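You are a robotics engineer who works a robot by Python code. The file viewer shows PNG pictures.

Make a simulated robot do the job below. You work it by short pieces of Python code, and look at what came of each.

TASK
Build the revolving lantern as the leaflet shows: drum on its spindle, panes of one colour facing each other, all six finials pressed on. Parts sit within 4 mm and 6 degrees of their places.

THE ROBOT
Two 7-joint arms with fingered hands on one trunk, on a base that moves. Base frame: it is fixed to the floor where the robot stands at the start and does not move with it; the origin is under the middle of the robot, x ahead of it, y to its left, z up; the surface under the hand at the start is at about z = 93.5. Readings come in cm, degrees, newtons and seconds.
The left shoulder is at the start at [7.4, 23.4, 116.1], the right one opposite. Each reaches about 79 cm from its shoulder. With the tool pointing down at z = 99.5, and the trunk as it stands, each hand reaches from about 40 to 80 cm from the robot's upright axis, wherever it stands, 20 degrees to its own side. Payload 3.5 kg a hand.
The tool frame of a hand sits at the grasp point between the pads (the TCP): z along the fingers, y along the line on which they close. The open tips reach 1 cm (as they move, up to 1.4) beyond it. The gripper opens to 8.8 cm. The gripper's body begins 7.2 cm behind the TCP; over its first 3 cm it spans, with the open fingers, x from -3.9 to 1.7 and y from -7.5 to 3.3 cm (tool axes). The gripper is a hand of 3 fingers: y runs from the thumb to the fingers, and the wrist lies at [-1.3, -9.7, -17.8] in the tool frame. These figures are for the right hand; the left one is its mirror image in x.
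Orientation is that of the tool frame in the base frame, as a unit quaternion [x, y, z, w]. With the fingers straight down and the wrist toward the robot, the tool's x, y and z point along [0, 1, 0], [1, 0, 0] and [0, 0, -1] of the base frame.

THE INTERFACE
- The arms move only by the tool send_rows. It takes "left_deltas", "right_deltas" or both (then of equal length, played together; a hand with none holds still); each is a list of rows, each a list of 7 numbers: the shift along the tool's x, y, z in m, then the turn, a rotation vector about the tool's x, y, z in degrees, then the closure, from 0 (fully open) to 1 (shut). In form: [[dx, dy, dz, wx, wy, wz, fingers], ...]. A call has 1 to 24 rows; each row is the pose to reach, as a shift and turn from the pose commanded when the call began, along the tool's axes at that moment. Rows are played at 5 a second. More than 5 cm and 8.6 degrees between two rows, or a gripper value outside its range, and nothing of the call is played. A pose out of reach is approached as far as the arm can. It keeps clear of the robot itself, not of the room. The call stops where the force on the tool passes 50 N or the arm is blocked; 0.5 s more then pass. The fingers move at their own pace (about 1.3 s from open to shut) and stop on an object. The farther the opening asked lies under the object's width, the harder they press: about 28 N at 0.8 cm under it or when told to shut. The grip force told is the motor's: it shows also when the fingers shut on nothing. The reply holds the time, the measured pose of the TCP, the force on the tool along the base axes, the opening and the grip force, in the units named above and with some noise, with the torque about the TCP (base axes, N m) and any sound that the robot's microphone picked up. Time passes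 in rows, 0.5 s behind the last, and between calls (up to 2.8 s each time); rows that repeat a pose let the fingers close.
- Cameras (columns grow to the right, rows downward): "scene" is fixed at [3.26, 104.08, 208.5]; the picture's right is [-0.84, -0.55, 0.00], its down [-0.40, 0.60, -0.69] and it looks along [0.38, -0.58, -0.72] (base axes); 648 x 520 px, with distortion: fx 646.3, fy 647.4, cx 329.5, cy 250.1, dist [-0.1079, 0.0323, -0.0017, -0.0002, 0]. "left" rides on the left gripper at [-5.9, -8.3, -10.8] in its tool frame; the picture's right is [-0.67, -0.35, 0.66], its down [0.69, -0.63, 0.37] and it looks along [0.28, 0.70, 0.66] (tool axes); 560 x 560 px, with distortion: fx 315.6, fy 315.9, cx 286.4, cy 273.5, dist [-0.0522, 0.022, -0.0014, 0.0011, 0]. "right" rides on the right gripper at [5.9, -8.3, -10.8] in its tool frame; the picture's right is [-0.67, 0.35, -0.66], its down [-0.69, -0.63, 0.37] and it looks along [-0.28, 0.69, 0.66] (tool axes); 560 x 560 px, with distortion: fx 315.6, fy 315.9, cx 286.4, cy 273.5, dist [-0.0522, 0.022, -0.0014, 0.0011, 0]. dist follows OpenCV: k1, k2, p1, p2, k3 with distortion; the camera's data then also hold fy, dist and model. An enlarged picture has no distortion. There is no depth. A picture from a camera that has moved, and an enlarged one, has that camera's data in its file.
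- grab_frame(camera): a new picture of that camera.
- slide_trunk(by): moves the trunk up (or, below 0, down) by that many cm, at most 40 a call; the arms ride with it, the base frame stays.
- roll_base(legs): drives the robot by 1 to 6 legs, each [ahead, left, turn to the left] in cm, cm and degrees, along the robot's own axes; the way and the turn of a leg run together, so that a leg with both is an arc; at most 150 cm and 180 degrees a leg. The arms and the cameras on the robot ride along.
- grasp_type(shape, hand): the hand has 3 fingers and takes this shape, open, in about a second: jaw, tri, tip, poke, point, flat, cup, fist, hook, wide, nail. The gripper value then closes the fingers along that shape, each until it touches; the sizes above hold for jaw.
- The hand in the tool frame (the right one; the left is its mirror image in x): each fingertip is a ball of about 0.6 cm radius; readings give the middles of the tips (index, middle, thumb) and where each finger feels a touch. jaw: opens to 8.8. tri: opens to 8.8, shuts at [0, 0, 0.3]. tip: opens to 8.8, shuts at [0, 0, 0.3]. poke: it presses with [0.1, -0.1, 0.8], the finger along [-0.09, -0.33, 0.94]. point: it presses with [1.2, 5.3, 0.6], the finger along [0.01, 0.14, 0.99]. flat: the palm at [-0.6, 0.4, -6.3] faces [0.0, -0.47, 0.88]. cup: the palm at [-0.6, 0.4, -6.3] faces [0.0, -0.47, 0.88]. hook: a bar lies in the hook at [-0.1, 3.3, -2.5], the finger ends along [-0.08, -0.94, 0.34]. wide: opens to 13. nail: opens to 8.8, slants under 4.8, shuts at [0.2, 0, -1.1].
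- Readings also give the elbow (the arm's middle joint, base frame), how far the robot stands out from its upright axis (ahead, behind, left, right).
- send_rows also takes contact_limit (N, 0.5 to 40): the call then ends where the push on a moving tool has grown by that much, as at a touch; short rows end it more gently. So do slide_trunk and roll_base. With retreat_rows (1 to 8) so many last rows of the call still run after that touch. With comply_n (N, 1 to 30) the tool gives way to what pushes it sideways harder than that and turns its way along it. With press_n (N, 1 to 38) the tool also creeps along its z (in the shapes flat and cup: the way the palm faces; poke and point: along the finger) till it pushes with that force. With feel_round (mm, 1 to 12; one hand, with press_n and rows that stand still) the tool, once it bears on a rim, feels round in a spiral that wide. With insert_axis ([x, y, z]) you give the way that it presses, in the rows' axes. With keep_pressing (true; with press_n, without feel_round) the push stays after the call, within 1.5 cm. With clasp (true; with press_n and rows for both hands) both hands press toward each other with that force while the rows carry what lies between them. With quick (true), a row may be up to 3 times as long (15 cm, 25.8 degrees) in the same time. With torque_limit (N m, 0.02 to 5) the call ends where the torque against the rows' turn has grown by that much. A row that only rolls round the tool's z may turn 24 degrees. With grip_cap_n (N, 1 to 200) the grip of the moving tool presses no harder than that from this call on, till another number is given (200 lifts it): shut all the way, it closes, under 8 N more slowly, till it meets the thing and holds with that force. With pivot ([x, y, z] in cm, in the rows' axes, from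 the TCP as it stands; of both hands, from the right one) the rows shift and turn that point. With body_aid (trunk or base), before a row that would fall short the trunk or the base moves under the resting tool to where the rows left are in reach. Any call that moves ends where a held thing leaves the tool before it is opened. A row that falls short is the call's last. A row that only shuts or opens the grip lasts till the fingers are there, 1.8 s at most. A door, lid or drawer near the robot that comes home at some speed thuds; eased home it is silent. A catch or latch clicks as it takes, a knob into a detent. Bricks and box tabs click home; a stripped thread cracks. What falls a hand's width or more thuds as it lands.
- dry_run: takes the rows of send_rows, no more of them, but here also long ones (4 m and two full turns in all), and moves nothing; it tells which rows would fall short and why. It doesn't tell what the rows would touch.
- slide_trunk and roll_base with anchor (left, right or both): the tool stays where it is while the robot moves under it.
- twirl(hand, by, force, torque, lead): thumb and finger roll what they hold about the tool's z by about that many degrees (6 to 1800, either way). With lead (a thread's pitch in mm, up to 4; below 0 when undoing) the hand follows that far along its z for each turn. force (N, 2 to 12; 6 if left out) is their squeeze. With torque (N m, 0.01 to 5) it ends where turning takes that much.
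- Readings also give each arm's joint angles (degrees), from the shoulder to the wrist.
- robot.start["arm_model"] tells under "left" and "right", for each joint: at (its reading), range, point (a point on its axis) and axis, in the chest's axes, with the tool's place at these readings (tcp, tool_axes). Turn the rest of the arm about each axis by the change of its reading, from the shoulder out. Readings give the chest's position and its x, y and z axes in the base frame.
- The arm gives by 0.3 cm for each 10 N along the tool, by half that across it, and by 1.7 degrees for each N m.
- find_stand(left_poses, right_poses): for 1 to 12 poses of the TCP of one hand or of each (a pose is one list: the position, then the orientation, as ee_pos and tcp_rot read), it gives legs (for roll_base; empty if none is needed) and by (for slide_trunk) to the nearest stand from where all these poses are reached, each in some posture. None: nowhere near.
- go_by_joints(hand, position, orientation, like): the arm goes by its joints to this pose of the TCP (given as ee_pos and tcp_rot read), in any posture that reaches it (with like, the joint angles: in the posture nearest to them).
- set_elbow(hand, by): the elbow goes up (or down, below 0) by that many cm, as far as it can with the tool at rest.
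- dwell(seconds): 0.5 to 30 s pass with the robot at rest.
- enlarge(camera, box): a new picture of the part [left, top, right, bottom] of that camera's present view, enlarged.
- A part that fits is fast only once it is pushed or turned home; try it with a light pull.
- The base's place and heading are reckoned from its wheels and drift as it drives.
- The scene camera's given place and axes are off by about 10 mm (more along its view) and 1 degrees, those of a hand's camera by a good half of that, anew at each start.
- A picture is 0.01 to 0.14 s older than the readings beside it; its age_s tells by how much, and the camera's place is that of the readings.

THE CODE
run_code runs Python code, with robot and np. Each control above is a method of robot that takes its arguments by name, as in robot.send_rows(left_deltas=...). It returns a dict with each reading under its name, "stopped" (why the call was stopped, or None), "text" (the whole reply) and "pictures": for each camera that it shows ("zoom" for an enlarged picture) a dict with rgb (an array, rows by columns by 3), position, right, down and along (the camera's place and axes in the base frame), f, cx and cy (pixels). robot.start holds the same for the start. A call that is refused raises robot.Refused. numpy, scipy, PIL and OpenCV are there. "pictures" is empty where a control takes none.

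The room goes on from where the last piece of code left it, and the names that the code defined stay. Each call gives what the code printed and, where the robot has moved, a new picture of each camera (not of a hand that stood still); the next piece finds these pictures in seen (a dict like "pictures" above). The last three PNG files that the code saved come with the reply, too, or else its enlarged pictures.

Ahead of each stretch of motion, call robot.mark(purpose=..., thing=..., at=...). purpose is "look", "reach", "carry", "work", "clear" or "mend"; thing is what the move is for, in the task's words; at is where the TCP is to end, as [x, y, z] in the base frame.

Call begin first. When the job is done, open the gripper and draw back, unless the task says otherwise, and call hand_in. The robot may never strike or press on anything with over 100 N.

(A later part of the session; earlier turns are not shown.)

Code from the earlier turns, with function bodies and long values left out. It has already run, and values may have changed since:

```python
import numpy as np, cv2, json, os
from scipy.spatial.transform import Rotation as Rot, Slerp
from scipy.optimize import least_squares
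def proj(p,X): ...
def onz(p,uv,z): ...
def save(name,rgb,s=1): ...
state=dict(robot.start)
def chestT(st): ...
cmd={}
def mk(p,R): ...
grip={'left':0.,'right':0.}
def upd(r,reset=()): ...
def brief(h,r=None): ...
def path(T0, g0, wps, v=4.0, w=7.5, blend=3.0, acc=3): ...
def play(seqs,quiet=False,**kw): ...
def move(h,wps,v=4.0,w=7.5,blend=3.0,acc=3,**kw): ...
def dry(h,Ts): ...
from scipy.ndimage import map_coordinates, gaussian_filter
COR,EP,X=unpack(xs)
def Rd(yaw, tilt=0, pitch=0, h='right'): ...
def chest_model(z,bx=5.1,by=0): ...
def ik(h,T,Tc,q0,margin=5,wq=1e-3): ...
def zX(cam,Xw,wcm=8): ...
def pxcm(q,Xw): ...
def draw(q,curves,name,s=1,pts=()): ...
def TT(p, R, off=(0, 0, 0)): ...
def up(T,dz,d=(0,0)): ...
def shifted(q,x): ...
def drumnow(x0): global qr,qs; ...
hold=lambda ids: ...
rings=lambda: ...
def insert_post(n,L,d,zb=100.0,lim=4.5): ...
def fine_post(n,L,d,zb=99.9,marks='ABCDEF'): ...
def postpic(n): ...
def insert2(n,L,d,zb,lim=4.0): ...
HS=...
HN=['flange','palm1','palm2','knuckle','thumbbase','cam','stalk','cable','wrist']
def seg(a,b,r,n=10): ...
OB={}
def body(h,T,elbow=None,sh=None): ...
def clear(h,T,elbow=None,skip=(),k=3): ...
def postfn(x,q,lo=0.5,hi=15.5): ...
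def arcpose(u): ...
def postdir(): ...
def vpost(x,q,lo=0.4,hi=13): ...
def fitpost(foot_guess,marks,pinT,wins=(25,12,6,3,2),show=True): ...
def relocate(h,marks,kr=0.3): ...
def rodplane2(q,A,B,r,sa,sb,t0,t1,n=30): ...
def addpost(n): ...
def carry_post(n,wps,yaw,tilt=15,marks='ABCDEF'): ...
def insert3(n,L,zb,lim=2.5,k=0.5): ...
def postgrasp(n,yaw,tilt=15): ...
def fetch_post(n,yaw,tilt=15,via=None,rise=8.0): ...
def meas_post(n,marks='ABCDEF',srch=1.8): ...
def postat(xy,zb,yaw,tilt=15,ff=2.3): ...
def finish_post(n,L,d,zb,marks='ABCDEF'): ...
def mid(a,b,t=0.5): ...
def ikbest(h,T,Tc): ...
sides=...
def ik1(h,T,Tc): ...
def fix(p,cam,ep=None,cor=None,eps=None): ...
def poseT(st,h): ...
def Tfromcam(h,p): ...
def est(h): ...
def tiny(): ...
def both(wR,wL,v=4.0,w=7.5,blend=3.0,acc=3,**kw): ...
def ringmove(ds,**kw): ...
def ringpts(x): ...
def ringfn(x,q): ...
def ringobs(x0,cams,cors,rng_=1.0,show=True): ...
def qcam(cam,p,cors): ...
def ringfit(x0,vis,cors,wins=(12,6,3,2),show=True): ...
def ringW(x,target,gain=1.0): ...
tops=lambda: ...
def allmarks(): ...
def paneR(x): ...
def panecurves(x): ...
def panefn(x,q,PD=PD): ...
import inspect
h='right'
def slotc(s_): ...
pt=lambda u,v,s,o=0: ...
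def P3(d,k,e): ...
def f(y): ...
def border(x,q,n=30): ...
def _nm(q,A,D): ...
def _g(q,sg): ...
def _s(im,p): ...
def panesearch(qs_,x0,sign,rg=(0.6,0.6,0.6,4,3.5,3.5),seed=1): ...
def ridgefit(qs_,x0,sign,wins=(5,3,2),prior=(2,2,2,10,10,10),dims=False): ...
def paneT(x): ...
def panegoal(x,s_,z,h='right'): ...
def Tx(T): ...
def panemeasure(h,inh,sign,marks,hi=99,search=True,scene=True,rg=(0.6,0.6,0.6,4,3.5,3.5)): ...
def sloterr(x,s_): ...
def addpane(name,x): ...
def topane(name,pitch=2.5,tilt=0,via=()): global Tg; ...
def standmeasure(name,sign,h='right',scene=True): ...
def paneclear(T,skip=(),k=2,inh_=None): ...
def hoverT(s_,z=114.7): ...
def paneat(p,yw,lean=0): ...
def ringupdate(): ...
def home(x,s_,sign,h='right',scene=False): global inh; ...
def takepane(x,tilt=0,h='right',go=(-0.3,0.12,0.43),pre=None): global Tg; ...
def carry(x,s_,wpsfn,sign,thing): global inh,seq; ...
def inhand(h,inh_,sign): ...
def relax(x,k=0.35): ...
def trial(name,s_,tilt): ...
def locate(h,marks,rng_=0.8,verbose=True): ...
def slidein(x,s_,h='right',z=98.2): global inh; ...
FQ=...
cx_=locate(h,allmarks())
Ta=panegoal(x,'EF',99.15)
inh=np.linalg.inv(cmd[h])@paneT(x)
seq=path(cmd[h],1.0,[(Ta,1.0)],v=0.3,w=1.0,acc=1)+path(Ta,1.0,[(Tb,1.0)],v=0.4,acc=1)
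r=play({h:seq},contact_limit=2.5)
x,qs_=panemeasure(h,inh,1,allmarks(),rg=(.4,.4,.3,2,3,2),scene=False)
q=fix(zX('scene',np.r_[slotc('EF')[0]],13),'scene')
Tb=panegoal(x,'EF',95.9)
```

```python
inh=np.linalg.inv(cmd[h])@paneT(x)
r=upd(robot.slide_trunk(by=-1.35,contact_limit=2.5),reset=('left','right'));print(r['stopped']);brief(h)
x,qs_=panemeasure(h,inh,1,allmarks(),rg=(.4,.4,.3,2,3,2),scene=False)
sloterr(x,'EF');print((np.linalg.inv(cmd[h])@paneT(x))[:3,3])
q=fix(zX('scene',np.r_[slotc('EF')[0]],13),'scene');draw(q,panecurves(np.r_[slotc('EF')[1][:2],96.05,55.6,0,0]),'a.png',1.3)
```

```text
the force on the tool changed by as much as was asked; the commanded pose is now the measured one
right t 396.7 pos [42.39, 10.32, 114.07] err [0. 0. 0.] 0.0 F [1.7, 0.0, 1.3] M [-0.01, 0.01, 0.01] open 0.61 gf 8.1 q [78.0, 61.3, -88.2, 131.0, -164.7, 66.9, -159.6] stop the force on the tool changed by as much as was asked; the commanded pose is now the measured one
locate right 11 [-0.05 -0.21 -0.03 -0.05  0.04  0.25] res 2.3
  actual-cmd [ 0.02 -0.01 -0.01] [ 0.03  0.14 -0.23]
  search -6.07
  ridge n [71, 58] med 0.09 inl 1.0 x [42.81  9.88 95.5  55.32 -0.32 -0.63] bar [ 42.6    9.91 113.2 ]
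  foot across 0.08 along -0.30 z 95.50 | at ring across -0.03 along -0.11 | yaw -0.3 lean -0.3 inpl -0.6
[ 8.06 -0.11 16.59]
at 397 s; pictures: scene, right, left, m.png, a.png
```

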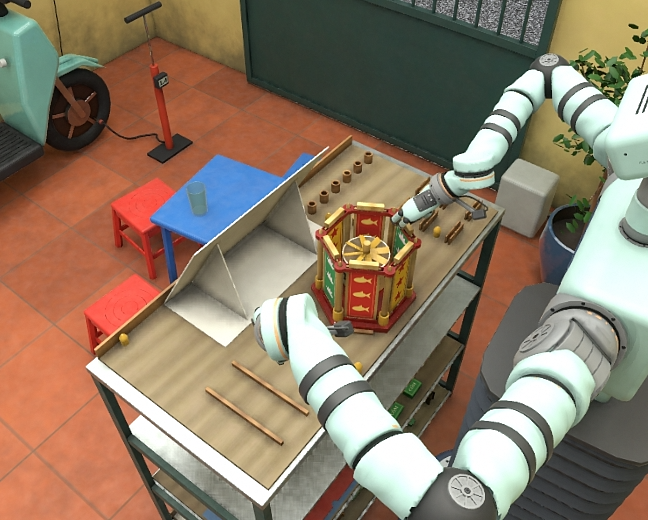

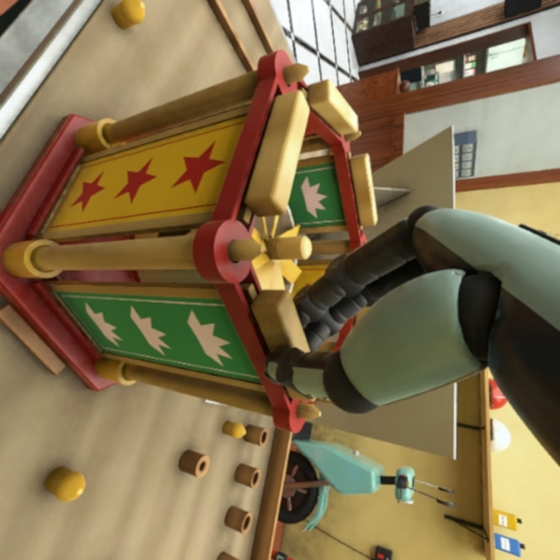

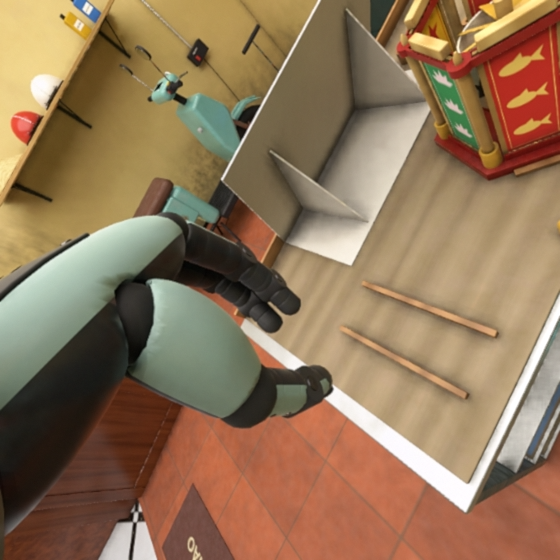

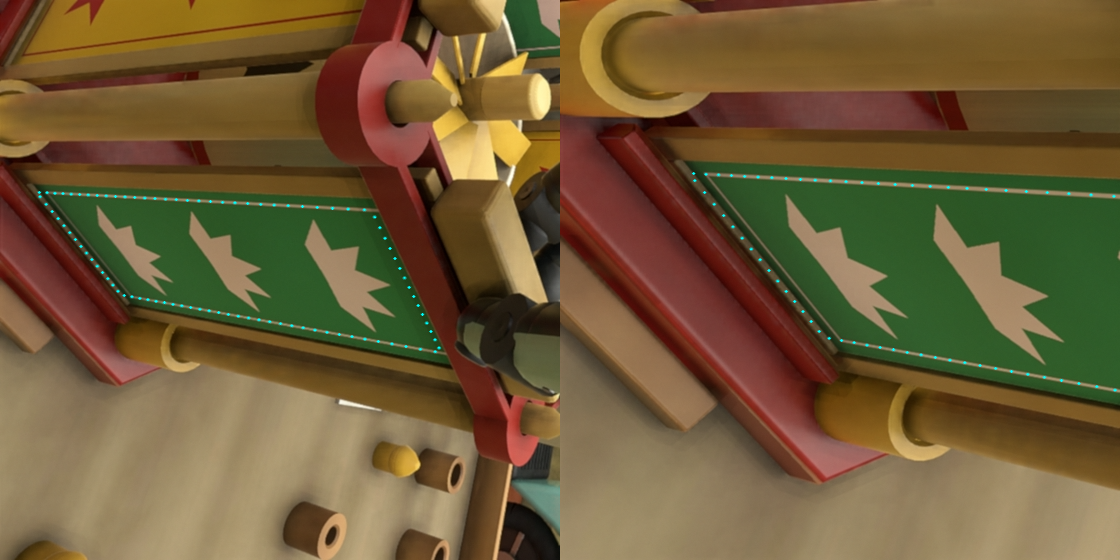

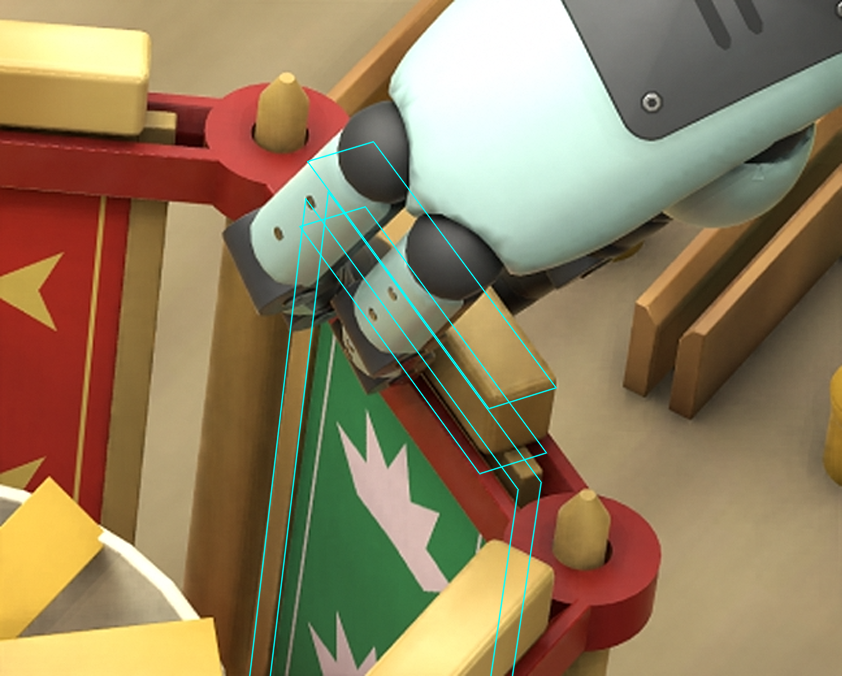

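```python
addpane('pEF',np.r_[slotc('EF')[1][:2],96.0,55.6,0,0])
cx_=locate(h,allmarks())
for n in ('f3','f4'): FQ.setdefault(n,[]).append(shifted(fix(zX(h,X[n]-[0,0,1.3],5),h),cx_))
SQ={n:fix(zX('scene',X[n]-[0,0,1.4],7),'scene') for n in ('f1','f2','f3','f4','f5','f6')}
save('a.png',np.vstack([np.hstack([SQ[n]['rgb'] for n in ('f1','f2','f3')]),np.hstack([SQ[n]['rgb'] for n in ('f4','f5','f6')])]),0.9)
save('b.png',np.hstack([FQ['f2'][-1]['rgb'],FQ['f3'][-1]['rgb'],FQ['f4'][-1]['rgb']]),1.1)
save('c.png',np.hstack([FQ['f1'][0]['rgb'],FQ['f2'][0]['rgb'],FQ['f4'][0]['rgb']]),1.1)
print(HS,HN);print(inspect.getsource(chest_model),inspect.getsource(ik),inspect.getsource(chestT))
```

```text
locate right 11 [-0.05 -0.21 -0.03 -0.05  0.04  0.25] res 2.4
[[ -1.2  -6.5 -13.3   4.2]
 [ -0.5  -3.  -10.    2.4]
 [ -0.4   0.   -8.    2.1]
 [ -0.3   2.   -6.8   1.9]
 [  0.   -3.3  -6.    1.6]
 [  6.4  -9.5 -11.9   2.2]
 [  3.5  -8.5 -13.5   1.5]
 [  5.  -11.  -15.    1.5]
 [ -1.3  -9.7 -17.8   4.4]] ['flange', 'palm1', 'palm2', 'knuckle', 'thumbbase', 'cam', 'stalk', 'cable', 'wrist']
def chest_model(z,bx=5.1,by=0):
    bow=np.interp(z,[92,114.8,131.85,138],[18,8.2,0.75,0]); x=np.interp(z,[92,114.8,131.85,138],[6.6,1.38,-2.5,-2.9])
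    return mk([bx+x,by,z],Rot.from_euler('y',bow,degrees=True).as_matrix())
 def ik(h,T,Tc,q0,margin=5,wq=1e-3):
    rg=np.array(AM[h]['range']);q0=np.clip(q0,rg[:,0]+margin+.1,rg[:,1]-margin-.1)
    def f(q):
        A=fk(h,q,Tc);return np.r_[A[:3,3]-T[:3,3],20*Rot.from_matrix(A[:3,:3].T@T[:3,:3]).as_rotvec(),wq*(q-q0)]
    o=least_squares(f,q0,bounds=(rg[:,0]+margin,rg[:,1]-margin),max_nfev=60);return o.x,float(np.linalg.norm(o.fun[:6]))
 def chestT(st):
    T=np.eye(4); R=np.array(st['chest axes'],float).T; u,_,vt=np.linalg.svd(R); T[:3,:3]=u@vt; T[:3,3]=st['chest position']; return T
at 397 s; pictures: a.png, b.png, c.png
```

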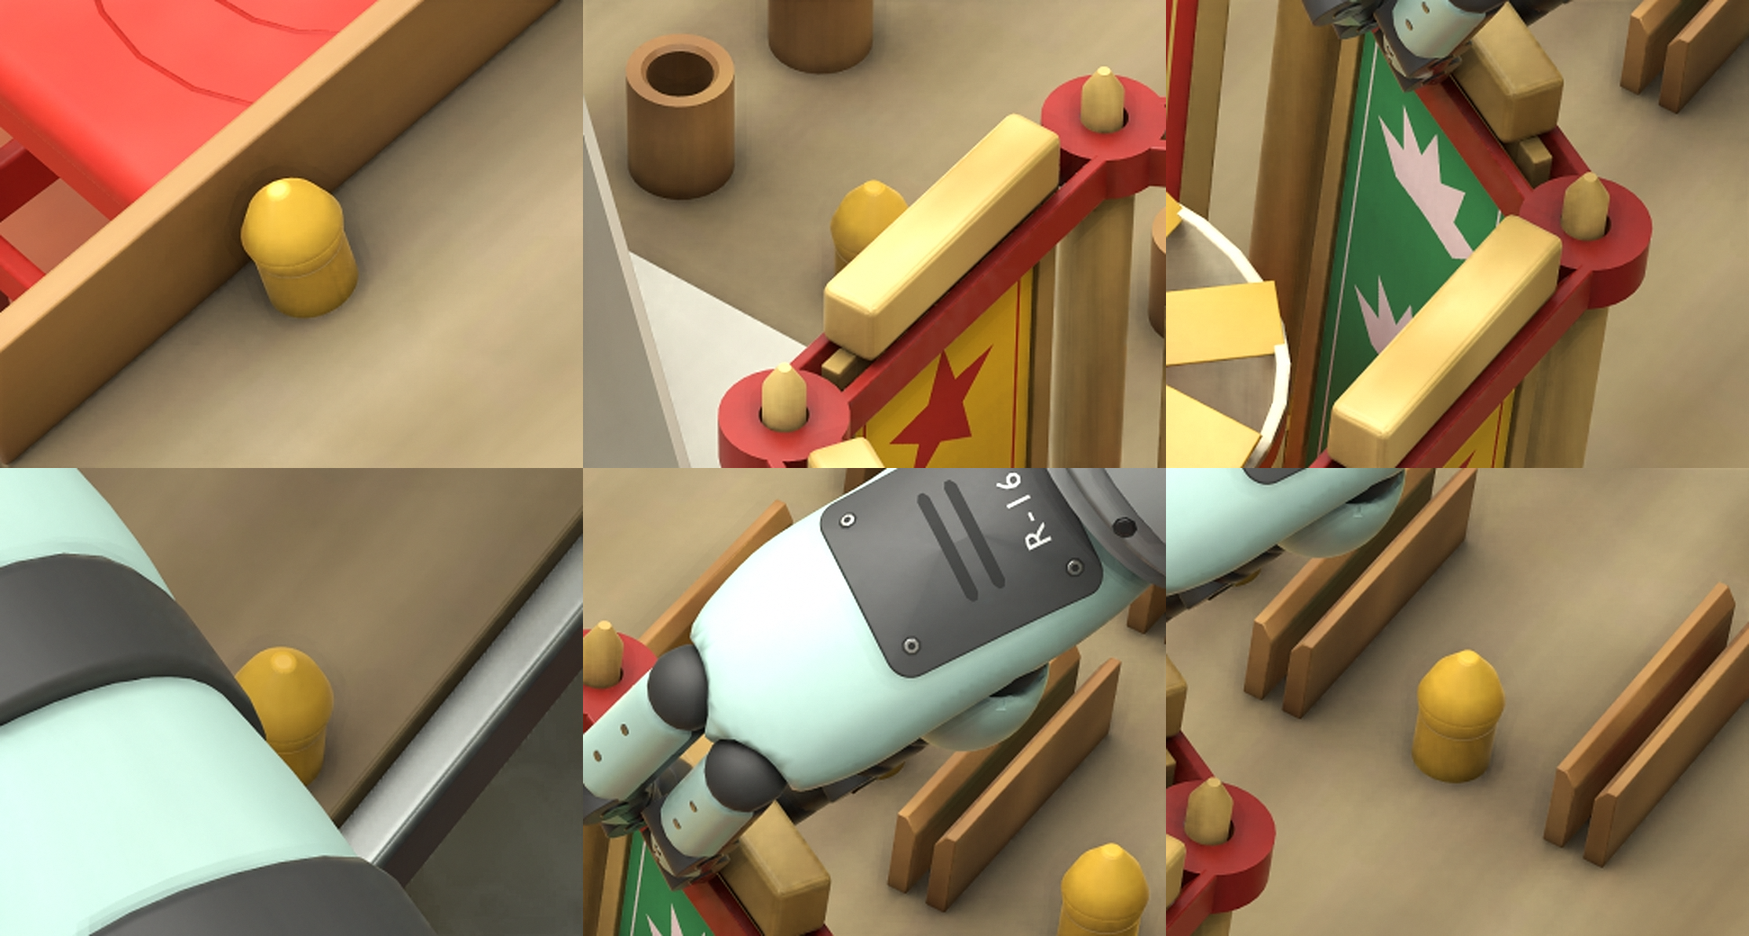

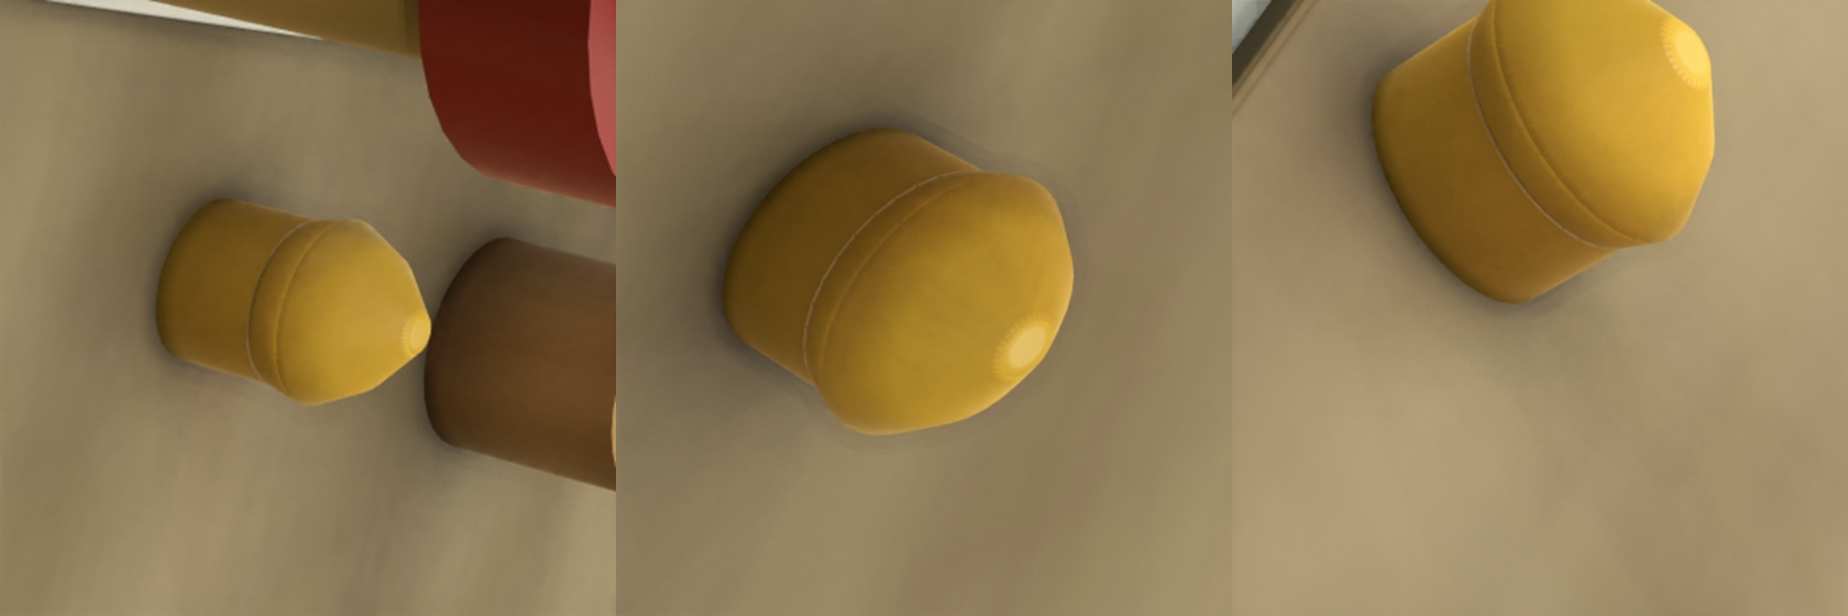

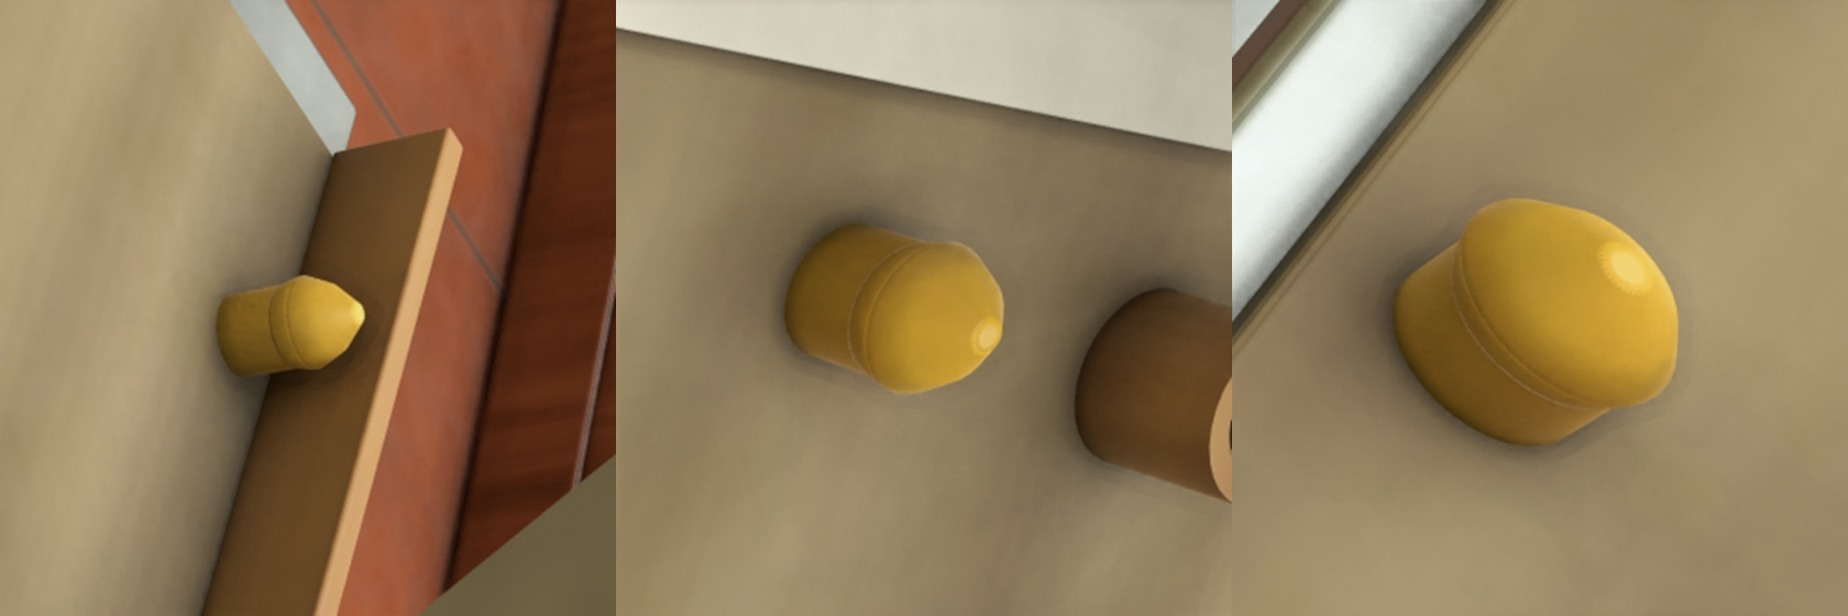

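```python
FP=np.array([0.8,1.2,0.85,0.92,1.7,0.68,2.3,0.2,2.85,2.9])
def finprof(p): return [(p[0]-.05,0),(p[0],0.06),(p[0],p[1])],[(p[2],p[1]+.05),(p[3],p[4]),(p[5],p[6]),(p[7],p[8]),(0.1,p[9])]
_an=np.linspace(0,2*np.pi,48,endpoint=False)
def finpts(p): return [np.array([[r*np.cos(a),r*np.sin(a),z] for r,z in pr for a in _an]) for pr in finprof(p)]
def finR(x): return Rot.from_rotvec(np.radians([x[3],x[4],0])).as_matrix()
def finsel(x,q,p):
    B=finpts(p);U=[proj(q,b@finR(x).T+x[:3]).astype(np.float32) for b in B];H=[cv2.convexHull(u,returnPoints=False).ravel() for u in U];out=[];step=pxcm(q,x[:3])*0.08
    for k in (0,1):
        c=U[k][H[k]].mean(0)
        for i,j in zip(H[k],np.roll(H[k],-1)):
            d=U[k][j]-U[k][i];L=np.linalg.norm(d)
            if L<0.5: continue
            n=np.array([d[1],-d[0]])/L;n*=np.sign(n@(U[k][i]-c));m=max(1,int(L/step))
            for t in (np.arange(m)+.5)/m:
                u=U[k][i]+t*d
                if cv2.pointPolygonTest(U[1-k][H[1-k]],(float(u[0]),float(u[1])),True)<-1: out.append((k*len(B[0])+i,k*len(B[0])+j,t,n[0],n[1]))
    return np.array(out)
def finxy(x,q,p,s):
    B=np.vstack(finpts(p));return proj(q,(B[s[:,0].astype(int)]*(1-s[:,2:3])+B[s[:,1].astype(int)]*s[:,2:3])@finR(x).T+x[:3])
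def yel(q):
    im=gaussian_filter(q['rgb'].astype(float),(1.2,1.2,0));return (im[...,1]-im[...,2])/(im.sum(-1)+25)
def finedges(x,q,im,p,wcm):
    s=finsel(x,q,p);u=finxy(x,q,p,s);k_=pxcm(q,x[:3]);w=max(2.5,wcm*k_);o=np.arange(-w-2,w+2.01,.25);v=_s(im,u[:,None]+s[:,None,3:5]*o[None,:,None])
    g=(v[:,:-16]-v[:,16:])*(v[:,:-16]>0.2);k=(g*np.exp(-.5*(o[8:-8]/w)**2)).argmax(1);H,W=im.shape
    ok=(g.max(1)>0.04)&(u[:,0]>4)&(u[:,0]<W-4)&(u[:,1]>4)&(u[:,1]<H-4)&(k>0)&(k<g.shape[1]-1)
    return s[ok],(u+s[:,3:5]*o[8:-8][k][:,None])[ok],k_
def finsearch(q,x,rg=0.8,p=None):
    p=FP if p is None else p;im=yel(q);s=finsel(x,q,p);u=finxy(x,q,p,s);k_=pxcm(q,x[:3]);o=np.arange(-rg,rg,.03)*k_;ox,oy=np.meshgrid(o,o);off=np.c_[ox.ravel(),oy.ravel()]
    d=0.05*k_;a=_s(im,u[None]+off[:,None]-d*s[:,3:5]);b=_s(im,u[None]+off[:,None]+d*s[:,3:5]);sc=np.sqrt(np.clip((a-b)*(a>.2),0,.15)).mean(1)
    return off[sc.argmax()]
def finfit(qs_,x0,sig=(1,1,1,.01,.01),wins=(.25,.12,.06,.04),search=0.7,p=None):
    p=FP if p is None else p;x=np.array(x0,float);x0=x.copy();sig=np.array(sig,float);ims=[yel(q) for q in qs_]
    if search:
        c=lambda y:y[:3]+finR(y)@[0,0,1.5]
        tg=[proj(q,c(x))[0]+finsearch(q,x,search,p) for q in qs_]
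        x[:3]=least_squares(lambda y:np.concatenate([(proj(q,c(np.r_[y,x[3:]]))[0]-t)/pxcm(q,y)/.03 for q,t in zip(qs_,tg)]+[(y-x0[:3])/sig[:3]]),x[:3]).x
    for w in wins:
        E=[finedges(x,q,im,p,w) for q,im in zip(qs_,ims)]
        f=lambda y:np.concatenate([((finxy(y,q,p,s)-e)*s[:,3:5]).sum(1)/k_/0.03 for q,(s,e,k_) in zip(qs_,E) if len(s)]+[3*(y-x0)/sig])
        def fr(y):
            r=f(y);a=r[:-5];c_=max(w/.03/4,.5);return np.r_[np.sign(a)*c_*np.sqrt(np.log1p((a/c_)**2)),r[-5:]]
        x=least_squares(fr,x).x
    r=f(x)[:-5]*.03;print('  finial',x,'n',[len(e[0]) for e in E],'med',np.median(abs(r)).round(3),'inl',(abs(r)<.025).mean().round(2))
    return x
def finshow(qs_,x,name='m.png',p=None):
    p=FP if p is None else p;ims=[]
    for q in qs_:
        im=np.ascontiguousarray(q['rgb']).copy()
        for u in finxy(x,q,p,finsel(x,q,p)): cv2.circle(im,(int(round(u[0]*16)),int(round(u[1]*16))),18,(0,255,255),-1,cv2.LINE_AA,4)
        ims.append(im)
    H=max(i.shape[0] for i in ims);im=np.hstack([np.pad(i,((0,H-i.shape[0]),(0,0),(0,0))) for i in ims])
    if name: save(name,im)
    return im
VW={'f1':FQ['f1']+[SQ['f1']],'f2':FQ['f2'],'f3':FQ['f3'],'f4':FQ['f4']+[SQ['f4']],'f6':[SQ['f6']]}
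FX={n:finfit(v,np.r_[X[n][:2],94.5,0,0],sig=(1,1,.01,.01,.01)) for n,v in VW.items()}
for it in range(3):
    E=[(n,q)+finedges(FX[n],q,yel(q),FP,.08) for n,v in VW.items() for q in v]
    def f(y): return np.concatenate([((finxy(FX[n]+np.r_[y[10+2*i:12+2*i],0,0,0],q,y[:10],s)-e)*s[:,3:5]).sum(1)/k_/.02 for i,(n,q,s,e,k_) in enumerate(E)]+[(y[:10]-FP)/.1])
    o=least_squares(f,np.r_[FP,np.zeros(2*len(E))],loss='cauchy');FP=o.x[:10]
    print(FP,np.median(abs(o.fun)).round(2))
    FX={n:finfit(v,FX[n],sig=(1,1,.01,.01,.01),search=0,wins=(.1,.05)) for n,v in VW.items()} if it==2 else FX
finshow([FQ['f2'][1],FQ['f2'][0]],FX['f2'],'a.png');finshow(VW['f1'],FX['f1'],'b.png')
```

```text
finial [84.09 57.07 94.5   0.    0.  ] n [61, 22] med 0.019 inl 0.54
  finial [67.02  1.16 94.5   0.    0.  ] n [26, 42] med 0.011 inl 0.75
  finial [46.55 -1.52 94.5   0.   -0.  ] n [31, 23] med 0.011 inl 0.83
  finial [37.91 36.   94.5  -0.    0.  ] n [25, 41, 26, 24] med 0.012 inl 0.88
  finial [41.5  -9.56 94.5   0.    0.  ] n [64] med 0.006 inl 0.98
[0.83 1.31 0.87 0.93 1.73 0.71 2.29 0.22 2.91 2.9 ] 0.35
[0.82 1.58 0.89 0.92 1.89 0.73 2.42 0.23 3.05 2.9 ] 0.36
[0.83 1.66 0.91 0.9  1.97 0.73 2.43 0.23 3.05 2.9 ] 0.36
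  finial [84.05 57.08 94.5  -0.    0.  ] n [63, 47] med 0.018 inl 0.65
  finial [66.83  1.22 94.5  -0.   -0.  ] n [43, 49] med 0.01 inl 0.95
  finial [46.42 -1.43 94.5  -0.   -0.  ] n [45, 48] med 0.011 inl 0.85
  finial [37.85 35.85 94.5  -0.    0.  ] n [42, 31, 35, 14] med 0.011 inl 0.74
  finial [41.42 -9.36 94.5  -0.    0.  ] n [84] med 0.005 inl 0.95
at 397 s; pictures: a.png, b.png
```

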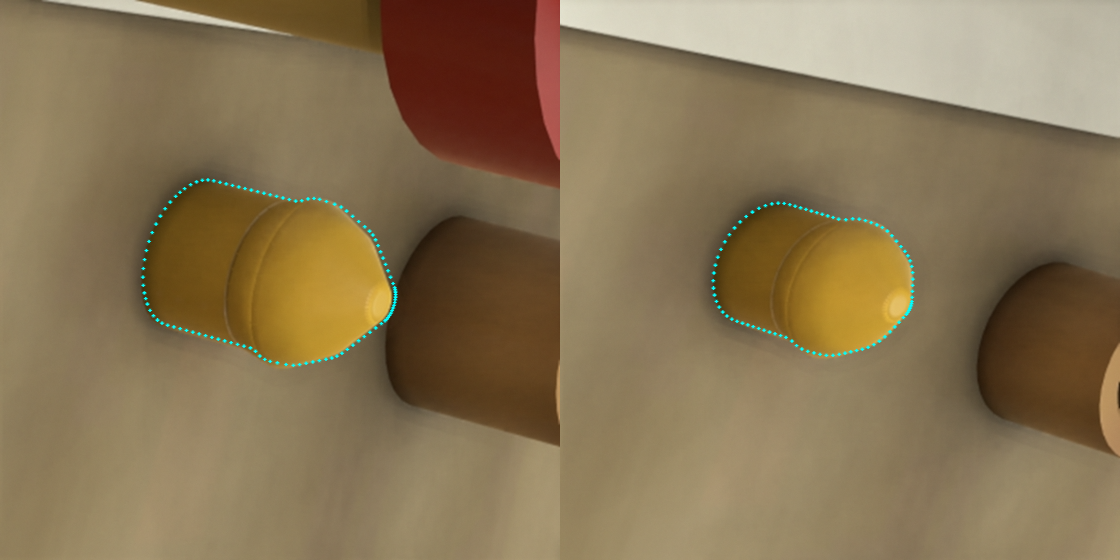

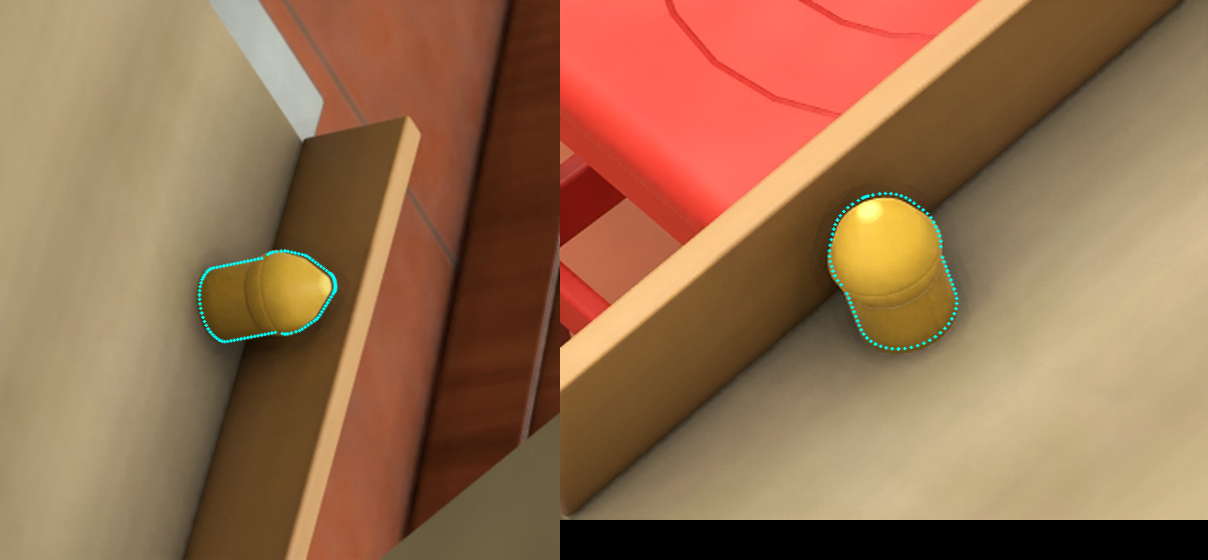

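```python
FP=np.array([0.82,1.4,0.84,0.92,1.85,0.72,2.4,0.22,2.98,3.0])
for n in FX: X[n]=np.r_[FX[n][:2],97.5]
rb=onz(SQ['f1'],np.array([[7,512.],[610,5]]),94.5);print(rb)
d_=rb[1]-rb[0];d_/=np.linalg.norm(d_);n_=np.array([d_[1],-d_[0],0]);print('rail dist',(rb[0]-X['f1'])@n_,np.degrees(np.arctan2(d_[1],d_[0])))
q=FQ['f1'][0];e=onz(q,np.array([[303,140.]]),94.5)[0];print(e,[ (z,proj(q,np.r_[e[:2],z])[0].round()) for z in (97,97.5,98)])
print('chest now',state['chest position'])
qL=np.array([70,55,-55,100,90,-75,130.])
for cz in (100,108,116,124):
  for by in (21.7,32,42):
    bx=5.2+(by-21.7)*0.077
    Tc=chest_model(cz,bx,by);row=[]
    for yw in (70,80):
        best=None
        for tl in (60,50,45,40,35,30,25,20,10,0):
            q_,e_=ik('left',mk([84.05,57.08,95.7],Rd(yw,tl,0,'left')),Tc,qL,margin=4)
            if e_<0.1: best=(tl,q_.round().astype(int).tolist())
        row.append((yw,best))
    print(cz,by,row)
```

```text
[[85.94 63.18 94.5 ]
 [84.87 49.73 94.5 ]]
rail dist -1.3968847924218635 -94.51178431211446
[85.83 63.16 94.5 ] [(97, array([392., 120.])), (97.5, array([410., 116.])), (98, array([429., 112.]))]
chest now [-2.28, 21.73, 136.5]
100 21.7 [(70, (25, [104, 45, -63, 34, 76, -90, 117])), (80, (25, [109, 36, -67, 18, 75, -91, 122]))]
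100 32 [(70, (20, [110, 33, -65, 28, 79, -101, 125])), (80, (25, [109, 31, -66, 29, 78, -104, 140]))]
100 42 [(70, (25, [111, 26, -66, 35, 79, -105, 141])), (80, (30, [111, 23, -67, 33, 78, -109, 154]))]
108 21.7 [(70, (25, [97, 35, -68, 19, 74, -74, 111])), (80, (30, [96, 36, -69, 24, 70, -79, 129]))]
108 32 [(70, (25, [98, 32, -68, 33, 73, -88, 130])), (80, (30, [98, 30, -69, 33, 70, -91, 145]))]
108 42 [(70, (25, [103, 18, -70, 22, 73, -90, 135])), (80, (30, [105, 11, -74, 12, 74, -89, 144]))]
116 21.7 [(70, (35, [86, 32, -72, 18, 66, -53, 116])), (80, (40, [85, 31, -75, 20, 60, -58, 137]))]
116 32 [(70, (30, [90, 22, -74, 17, 67, -67, 126])), (80, (40, [87, 26, -74, 31, 57, -73, 153]))]
116 42 [(70, (35, [91, 16, -75, 25, 62, -73, 144])), (80, (45, [89, 15, -77, 28, 54, -78, 166]))]
124 21.7 [(70, None), (80, None)]
124 32 [(70, (60, [70, 18, -62, 19, 7, -36, 168])), (80, None)]
124 42 [(70, None), (80, None)]
at 397 s; pictures: none, as the robot has not moved
```

```python
rad={n:np.degrees(np.arctan2(*(X[n]-X['O'])[[1,0]])) for n in 'ABCDEF'};print(rad)
yws=list(range(-100,60,15))
def scan2(h,p,Tc,yaws,tilt=0,pitch=3):
    out={};i0=int(np.argmin(abs(np.array(yaws))))
    for rng in (range(i0,len(yaws)),range(i0,-1,-1)):
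        q=np.array([85,45,-90,100,-130,70,-115.]) if h=='right' else np.array([85,45,-90,100,130,-70,115.])
        for i in rng:
            q2,e=ik(h,mk(p,Rd(yaws[i],tilt,pitch,h)),Tc,q,margin=5)
            if e<0.15: q=q2
            out[i]=e<0.15
    return ''.join('#' if out[i] else '.' for i in range(len(yaws)))
print(yws)
for bx,cz in ((1.06,136.5),(1.06,130),(1.06,124),(1.06,118),(5.2,124),(5.2,112)):
    Tc=chest_model(cz,bx,21.7);print('base',bx,'chest',cz)
    print('  pick',{n:scan2('right',np.r_[X[n][:2],95.7],Tc,yws) for n in ('f2','f3','f5','f6')})
    print('  put ',{n:scan2('right',np.r_[X[n][:2],115.5],Tc,yws) for n in 'ABDEF'})
    yl=[-y for y in yws]
    print('  left (mirror yaws)',{n:scan2('left',np.r_[X[n][:2],95.7 if n=='f4' else 115.5],Tc,yl) for n in ('f4','B','C','D')})
```

```text
{'A': np.float64(-34.41846310846563), 'B': np.float64(25.59365518043168), 'C': np.float64(85.61130848082621), 'D': np.float64(145.61683451083215), 'E': np.float64(-154.39528475212146), 'F': np.float64(-94.41292907390698)}
[-100, -85, -70, -55, -40, -25, -10, 5, 20, 35, 50]
base 1.06 chest 136.5
  pick {'f2': '.....###...', 'f3': '#####....##', 'f5': '#####..####', 'f6': '####....###'}
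  put  {'A': '##########.', 'B': '..########.', 'D': '###########', 'E': '###########', 'F': '###########'}
  left (mirror yaws) {'f4': '.##########', 'B': '..#########', 'C': '..#########', 'D': '..#########'}
base 1.06 chest 130
  pick {'f2': '...#####...', 'f3': '#####...###', 'f5': '#####..####', 'f6': '####....###'}
  put  {'A': '##########.', 'B': '..########.', 'D': '###########', 'E': '###########', 'F': '##########.'}
  left (mirror yaws) {'f4': '..#########', 'B': '..#########', 'C': '..#########', 'D': '..#########'}
base 1.06 chest 124
  pick {'f2': '..#######..', 'f3': '######..###', 'f5': '#####..###.', 'f6': '####....##.'}
  put  {'A': '##########.', 'B': '.#########.', 'D': '###########', 'E': '###########', 'F': '##########.'}
  left (mirror yaws) {'f4': '......#####', 'B': '..#########', 'C': '..#########', 'D': '...########'}
base 1.06 chest 118
  pick {'f2': '.########..', 'f3': '##########.', 'f5': '#########..', 'f6': '#####..###.'}
  put  {'A': '##########.', 'B': '.#########.', 'D': '###########', 'E': '###########', 'F': '##########.'}
  left (mirror yaws) {'f4': '..........#', 'B': '..#########', 'C': '..#########', 'D': '...########'}
base 5.2 chest 124
  pick {'f2': '.########..', 'f3': '#####...###', 'f5': '####...###.', 'f6': '####....##.'}
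  put  {'A': '##########.', 'B': '##########.', 'D': '###########', 'E': '######.....', 'F': '##########.'}
  left (mirror yaws) {'f4': '...........', 'B': '..#########', 'C': '..#########', 'D': '...########'}
base 5.2 chest 112
  pick {'f2': '#########..', 'f3': '####.....#.', 'f5': '#########.#', 'f6': '##.........'}
  put  {'A': '##########.', 'B': '.#########.', 'D': '###########', 'E': '###########', 'F': '##########.'}
  left (mirror yaws) {'f4': '...........', 'B': '...########', 'C': '...########', 'D': '....#######'}
at 397 s; pictures: none, as the robot has not moved
```

```python
def margin(h,T,Tc,q0):
    best=None
    for m in (25,20,15,10,6,3):
        q_,e=ik(h,T,Tc,q0,margin=m)
        if e<0.1: return m,q_
    return -1,q0
jobs=[('f3',25,'E',25.6),('f2',10,'B',25.6),('f5',-85,'A',-34.4),('f6',-85,'F',-94)]
q0=np.array([85,45,-90,100,-130,70,-115.])
for cz in (128,123,118,113):
    Tc=chest_model(cz,1.06,21.7)
    for tl in (0,10,20):
        row=[]
        for f_,y1,p_,y2 in jobs:
            m1,qa_=margin('right',mk(np.r_[X[f_][:2],95.7],Rd(y1,tl,3)),Tc,q0);m2,qb_=margin('right',mk(np.r_[X[p_][:2],118],Rd(y2,tl,3)),Tc,q0)
            row.append('%s %d(q5 %d)/%s %d'%(f_,m1,qa_[4],p_,m2))
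        print(cz,tl,row)
for f_,y1,p_,y2 in jobs:
    for tl in (0,15): print(f_,tl,clear('right',mk(np.r_[X[f_][:2],95.7],Rd(y1,tl,3))),clear('right',mk(np.r_[X[p_][:2],114.2],Rd(y2,tl,3)),k=2))
print(OB['card'].shape,OB['card'][:,:3].min(0),OB['card'][:,:3].max(0))
```

```text
128 0 ['f3 10(q5 -153)/E 6', 'f2 25(q5 -118)/B 25', 'f5 25(q5 -138)/A 25', 'f6 25(q5 -138)/F 25']
128 10 ['f3 25(q5 -138)/E 6', 'f2 10(q5 -98)/B 25', 'f5 20(q5 -143)/A 25', 'f6 15(q5 -148)/F 25']
128 20 ['f3 25(q5 -127)/E 6', 'f2 -1(q5 -130)/B 25', 'f5 15(q5 -148)/A 25', 'f6 10(q5 -153)/F 25']
123 0 ['f3 15(q5 -148)/E 6', 'f2 25(q5 -124)/B 25', 'f5 25(q5 -138)/A 25', 'f6 25(q5 -138)/F 25']
123 10 ['f3 25(q5 -131)/E 6', 'f2 20(q5 -97)/B 25', 'f5 20(q5 -143)/A 25', 'f6 15(q5 -148)/F 25']
123 20 ['f3 25(q5 -96)/E 10', 'f2 3(q5 -90)/B 25', 'f5 15(q5 -148)/A 25', 'f6 10(q5 -153)/F 25']
118 0 ['f3 15(q5 -140)/E 10', 'f2 25(q5 -123)/B 20', 'f5 25(q5 -138)/A 25', 'f6 20(q5 -132)/F 25']
118 10 ['f3 20(q5 -122)/E 10', 'f2 25(q5 -90)/B 20', 'f5 20(q5 -143)/A 25', 'f6 10(q5 -153)/F 25']
118 20 ['f3 15(q5 -92)/E 10', 'f2 10(q5 -90)/B 20', 'f5 15(q5 -148)/A 25', 'f6 6(q5 -157)/F 25']
113 0 ['f3 10(q5 -130)/E 15', 'f2 25(q5 -118)/B 15', 'f5 25(q5 -138)/A 25', 'f6 15(q5 -144)/F 20']
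113 10 ['f3 15(q5 -113)/E 15', 'f2 20(q5 -106)/B 15', 'f5 20(q5 -143)/A 25', 'f6 6(q5 -153)/F 20']
113 20 ['f3 10(q5 -91)/E 15', 'f2 10(q5 -104)/B 15', 'f5 15(q5 -148)/A 25', 'f6 3(q5 -155)/F 20']
f3 0 [(5.7, 'knuckle', 'postF'), (6.6, 'knuckle', 'pAF'), (7.3, 'knuckle', 'pEF')] [(5.0, 'knuckle', 'pEF'), (5.0, 'thumbbase', 'postE')]
f3 15 [(7.4, 'knuckle', 'postF'), (8.2, 'knuckle', 'pAF'), (9.1, 'knuckle', 'pEF')] [(4.5, 'knuckle', 'pEF'), (5.0, 'knuckle', 'postE')]
f2 0 [(2.4, 'cam', 'pAF'), (2.8, 'cam', 'postA'), (4.3, 'cable', 'ring')] [(4.8, 'thumbbase', 'pAB'), (4.8, 'thumbbase', 'pBC')]
f2 15 [(5.3, 'knuckle', 'card'), (5.5, 'cam', 'pAF'), (6.0, 'cam', 'postA')] [(4.3, 'thumbbase', 'pAB'), (5.0, 'knuckle', 'postB')]
f5 0 [(3.9, 'wrist', 'postF'), (3.9, 'wrist', 'ring'), (5.1, 'wrist', 'pAF')] [(4.8, 'thumbbase', 'pAB'), (4.8, 'thumbbase', 'pAF')]
f5 15 [(5.4, 'wrist', 'ring'), (5.5, 'wrist', 'postF'), (6.0, 'wrist', 'pEF')] [(4.3, 'thumbbase', 'pAF'), (5.0, 'knuckle', 'postA')]
f6 0 [(2.3, 'cable', 'postF'), (2.9, 'cable', 'ring'), (3.4, 'cable', 'pEF')] [(4.8, 'thumbbase', 'pAF'), (4.8, 'thumbbase', 'pEF')]
f6 15 [(3.9, 'cam', 'postF'), (4.6, 'cam', 'pEF'), (4.8, 'cable', 'ring')] [(4.3, 'thumbbase', 'pEF'), (5.0, 'knuckle', 'postF')]
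(628, 4) [62.3  3.  94.6] [ 84.4  46.8 119.8]
at 397 s; pictures: none, as the robot has not moved
```

```python
FO=np.array([-0.13,0.05,0.2])
def finT(n,yw,tl,pitch=3,hh=0.95,h='right'):
    o=FO.copy()
    if h=='left': o=FOL.copy()
    return TT(np.r_[X[n][:2],94.5+hh],Rd(yw,tl,pitch,h),o)
Tg=finT('f3',25,8);T0=cmd[h].copy()
robot.mark(purpose='clear',thing='green pane',at=up(T0,6)[:3,3].round(1).tolist())
seq=[(T0,0.8),(T0,0.68)]+path(T0,0.68,[(up(T0,6),0.55),(up(Tg,25),0.2)],v=3.5,w=6.5,blend=4)
print(min(clear(h,T,k=1)[0] for T,g in seq[3:]))
d=dry(h,[T for T,g in seq[2:]]);print(d)
if d.startswith('every'):
    r=play({h:seq})
    robot.mark(purpose='reach',thing='finial',at=Tg[:3,3].round(1).tolist())
    upd(robot.grasp_type(shape='tip',hand='right'));grip[h]=0.0
    r=upd(robot.slide_trunk(by=-14.5),reset=('left','right'));print(r['stopped']);brief('right');brief('left');print(state['chest position'],state['right_fingertips'])
```

```text
(7.1, 'thumbbase', 'pEF')
every row is in reach
right fingertips at the last pose, as now bent (base frame): [[46.8, -0.5, 120.5], [47.3, -1.8, 120.4], [45.2, -1.8, 120.5]]
right t 401.7 pos [46.57, -1.29, 120.73] err [ 0.16  0.13 -0.06] 0.32 F [0.2, 0.1, -0.5] M [0.01, 0.0, 0.03] open 7.29 gf 0.0 q [77.1, 84.7, -80.2, 117.4, -110.3, 44.4, -156.6] stop None
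None
right t 405.0 pos [46.5, -1.31, 106.51] err [0. 0. 0.] 0.0 F [0.2, -0.1, -0.2] M [0.0, -0.02, -0.01] open 8.19 gf 0.1 q [65.6, 87.2, -60.4, 122.3, -114.5, 53.0, -158.2] stop None
left t 405.0 pos [41.43, 58.31, 112.7] err [0. 0. 0.] 0.0 F [0.8, -0.2, -1.3] M [-0.01, 0.0, 0.0] open 2.8 gf 0.1 q [26.1, 115.5, -21.9, 117.5, 131.3, -49.9, 4.0] stop None
[-0.07, 21.62, 121.93] [[0.09, 4.95, 0.25], [-0.8, -0.33, -3.9], [-0.03, -5.0, 0.15]]
at 405 s; pictures: scene, right, left
```

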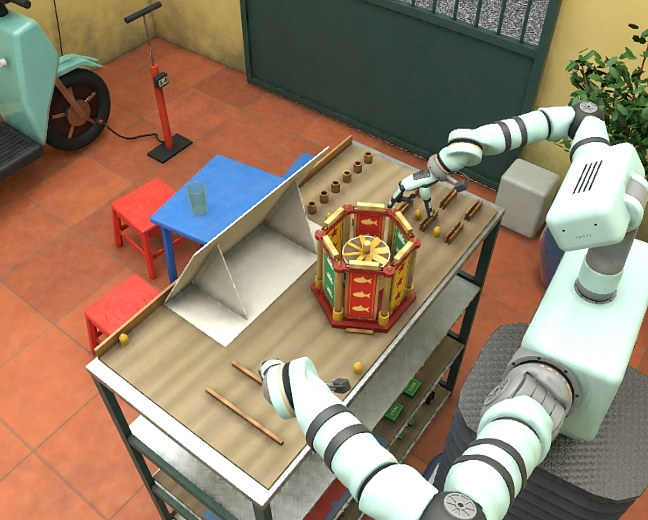

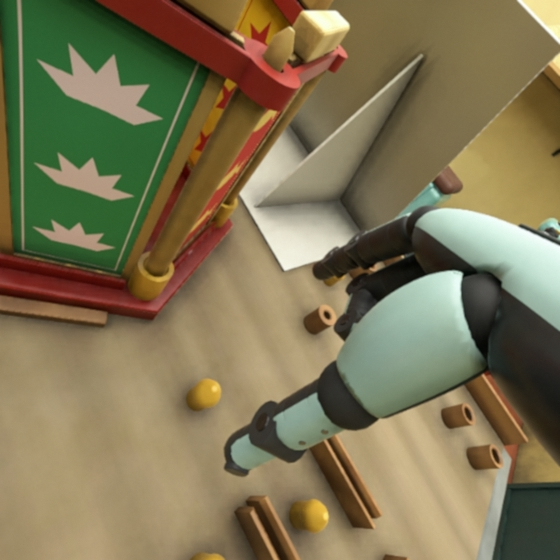

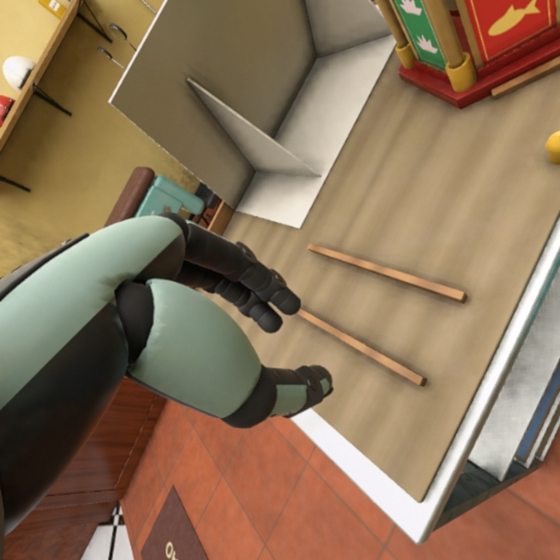

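```python
ringupdate()
q=fix(zX('scene',np.array([47.4,17.1,106.]),34),'scene')
cs=sum([panecurves(np.r_[slotc(s_)[1][:2],96.1,sides[s_][2],0,0])[3:] for s_ in sides],[])
draw(q,cs,'a.png',2)
cx_=relocate(h,allmarks())
qf=shifted(fix(zX(h,X['f3']-[0,0,1.5],5),h),cx_)
xf=finfit([qf],np.r_[X['f3'][:2],94.5,0,0],sig=(1,1,.01,.01,.01));X['f3'][:2]=xf[:2]
Tg=finT('f3',25,8)
r=move(h,[(up(Tg,3.2),0.62)],v=2.2)
cx_=relocate(h,allmarks())
qf=shifted(fix(zX(h,X['f3']-[0,0,1.5],5),h),cx_)
xf=finfit([qf],np.r_[X['f3'][:2],94.5,0,0],sig=(1,1,.1,.01,.01));finshow([qf],xf)
```

```text
ring moved [ 0.   -0.03] 0.02 n 6 res 0.01 centre [47.43 17.11]
locate right 5 [-0.1   0.08  0.17  0.01 -0.07  0.03] res 1.3
  actual-cmd [-0.09  0.11 -0.05] [0.14 0.13 0.04]
  finial [46.46 -1.45 94.5   0.    0.  ] n [32] med 0.005 inl 1.0
right t 406.7 pos [46.4, -1.45, 98.73] err [-0.04 -0.02 -0.26] 0.52 F [0.7, 0.8, -0.1] M [-0.01, -0.02, 0.0] open 3.67 gf 4.3 q [56.6, 82.9, -63.7, 120.8, -126.3, 44.8, -151.4] stop None
locate right 1 [ 0.05  0.09  0.13  0.01 -0.01  0.  ] res 0.0
  actual-cmd [-0.01  0.07 -0.21] [ 0.07 -0.38 -0.01]
  finial [46.49 -1.39 94.49  0.   -0.  ] n [37] med 0.004 inl 1.0
at 407 s; pictures: scene, right, a.png, m.png
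```

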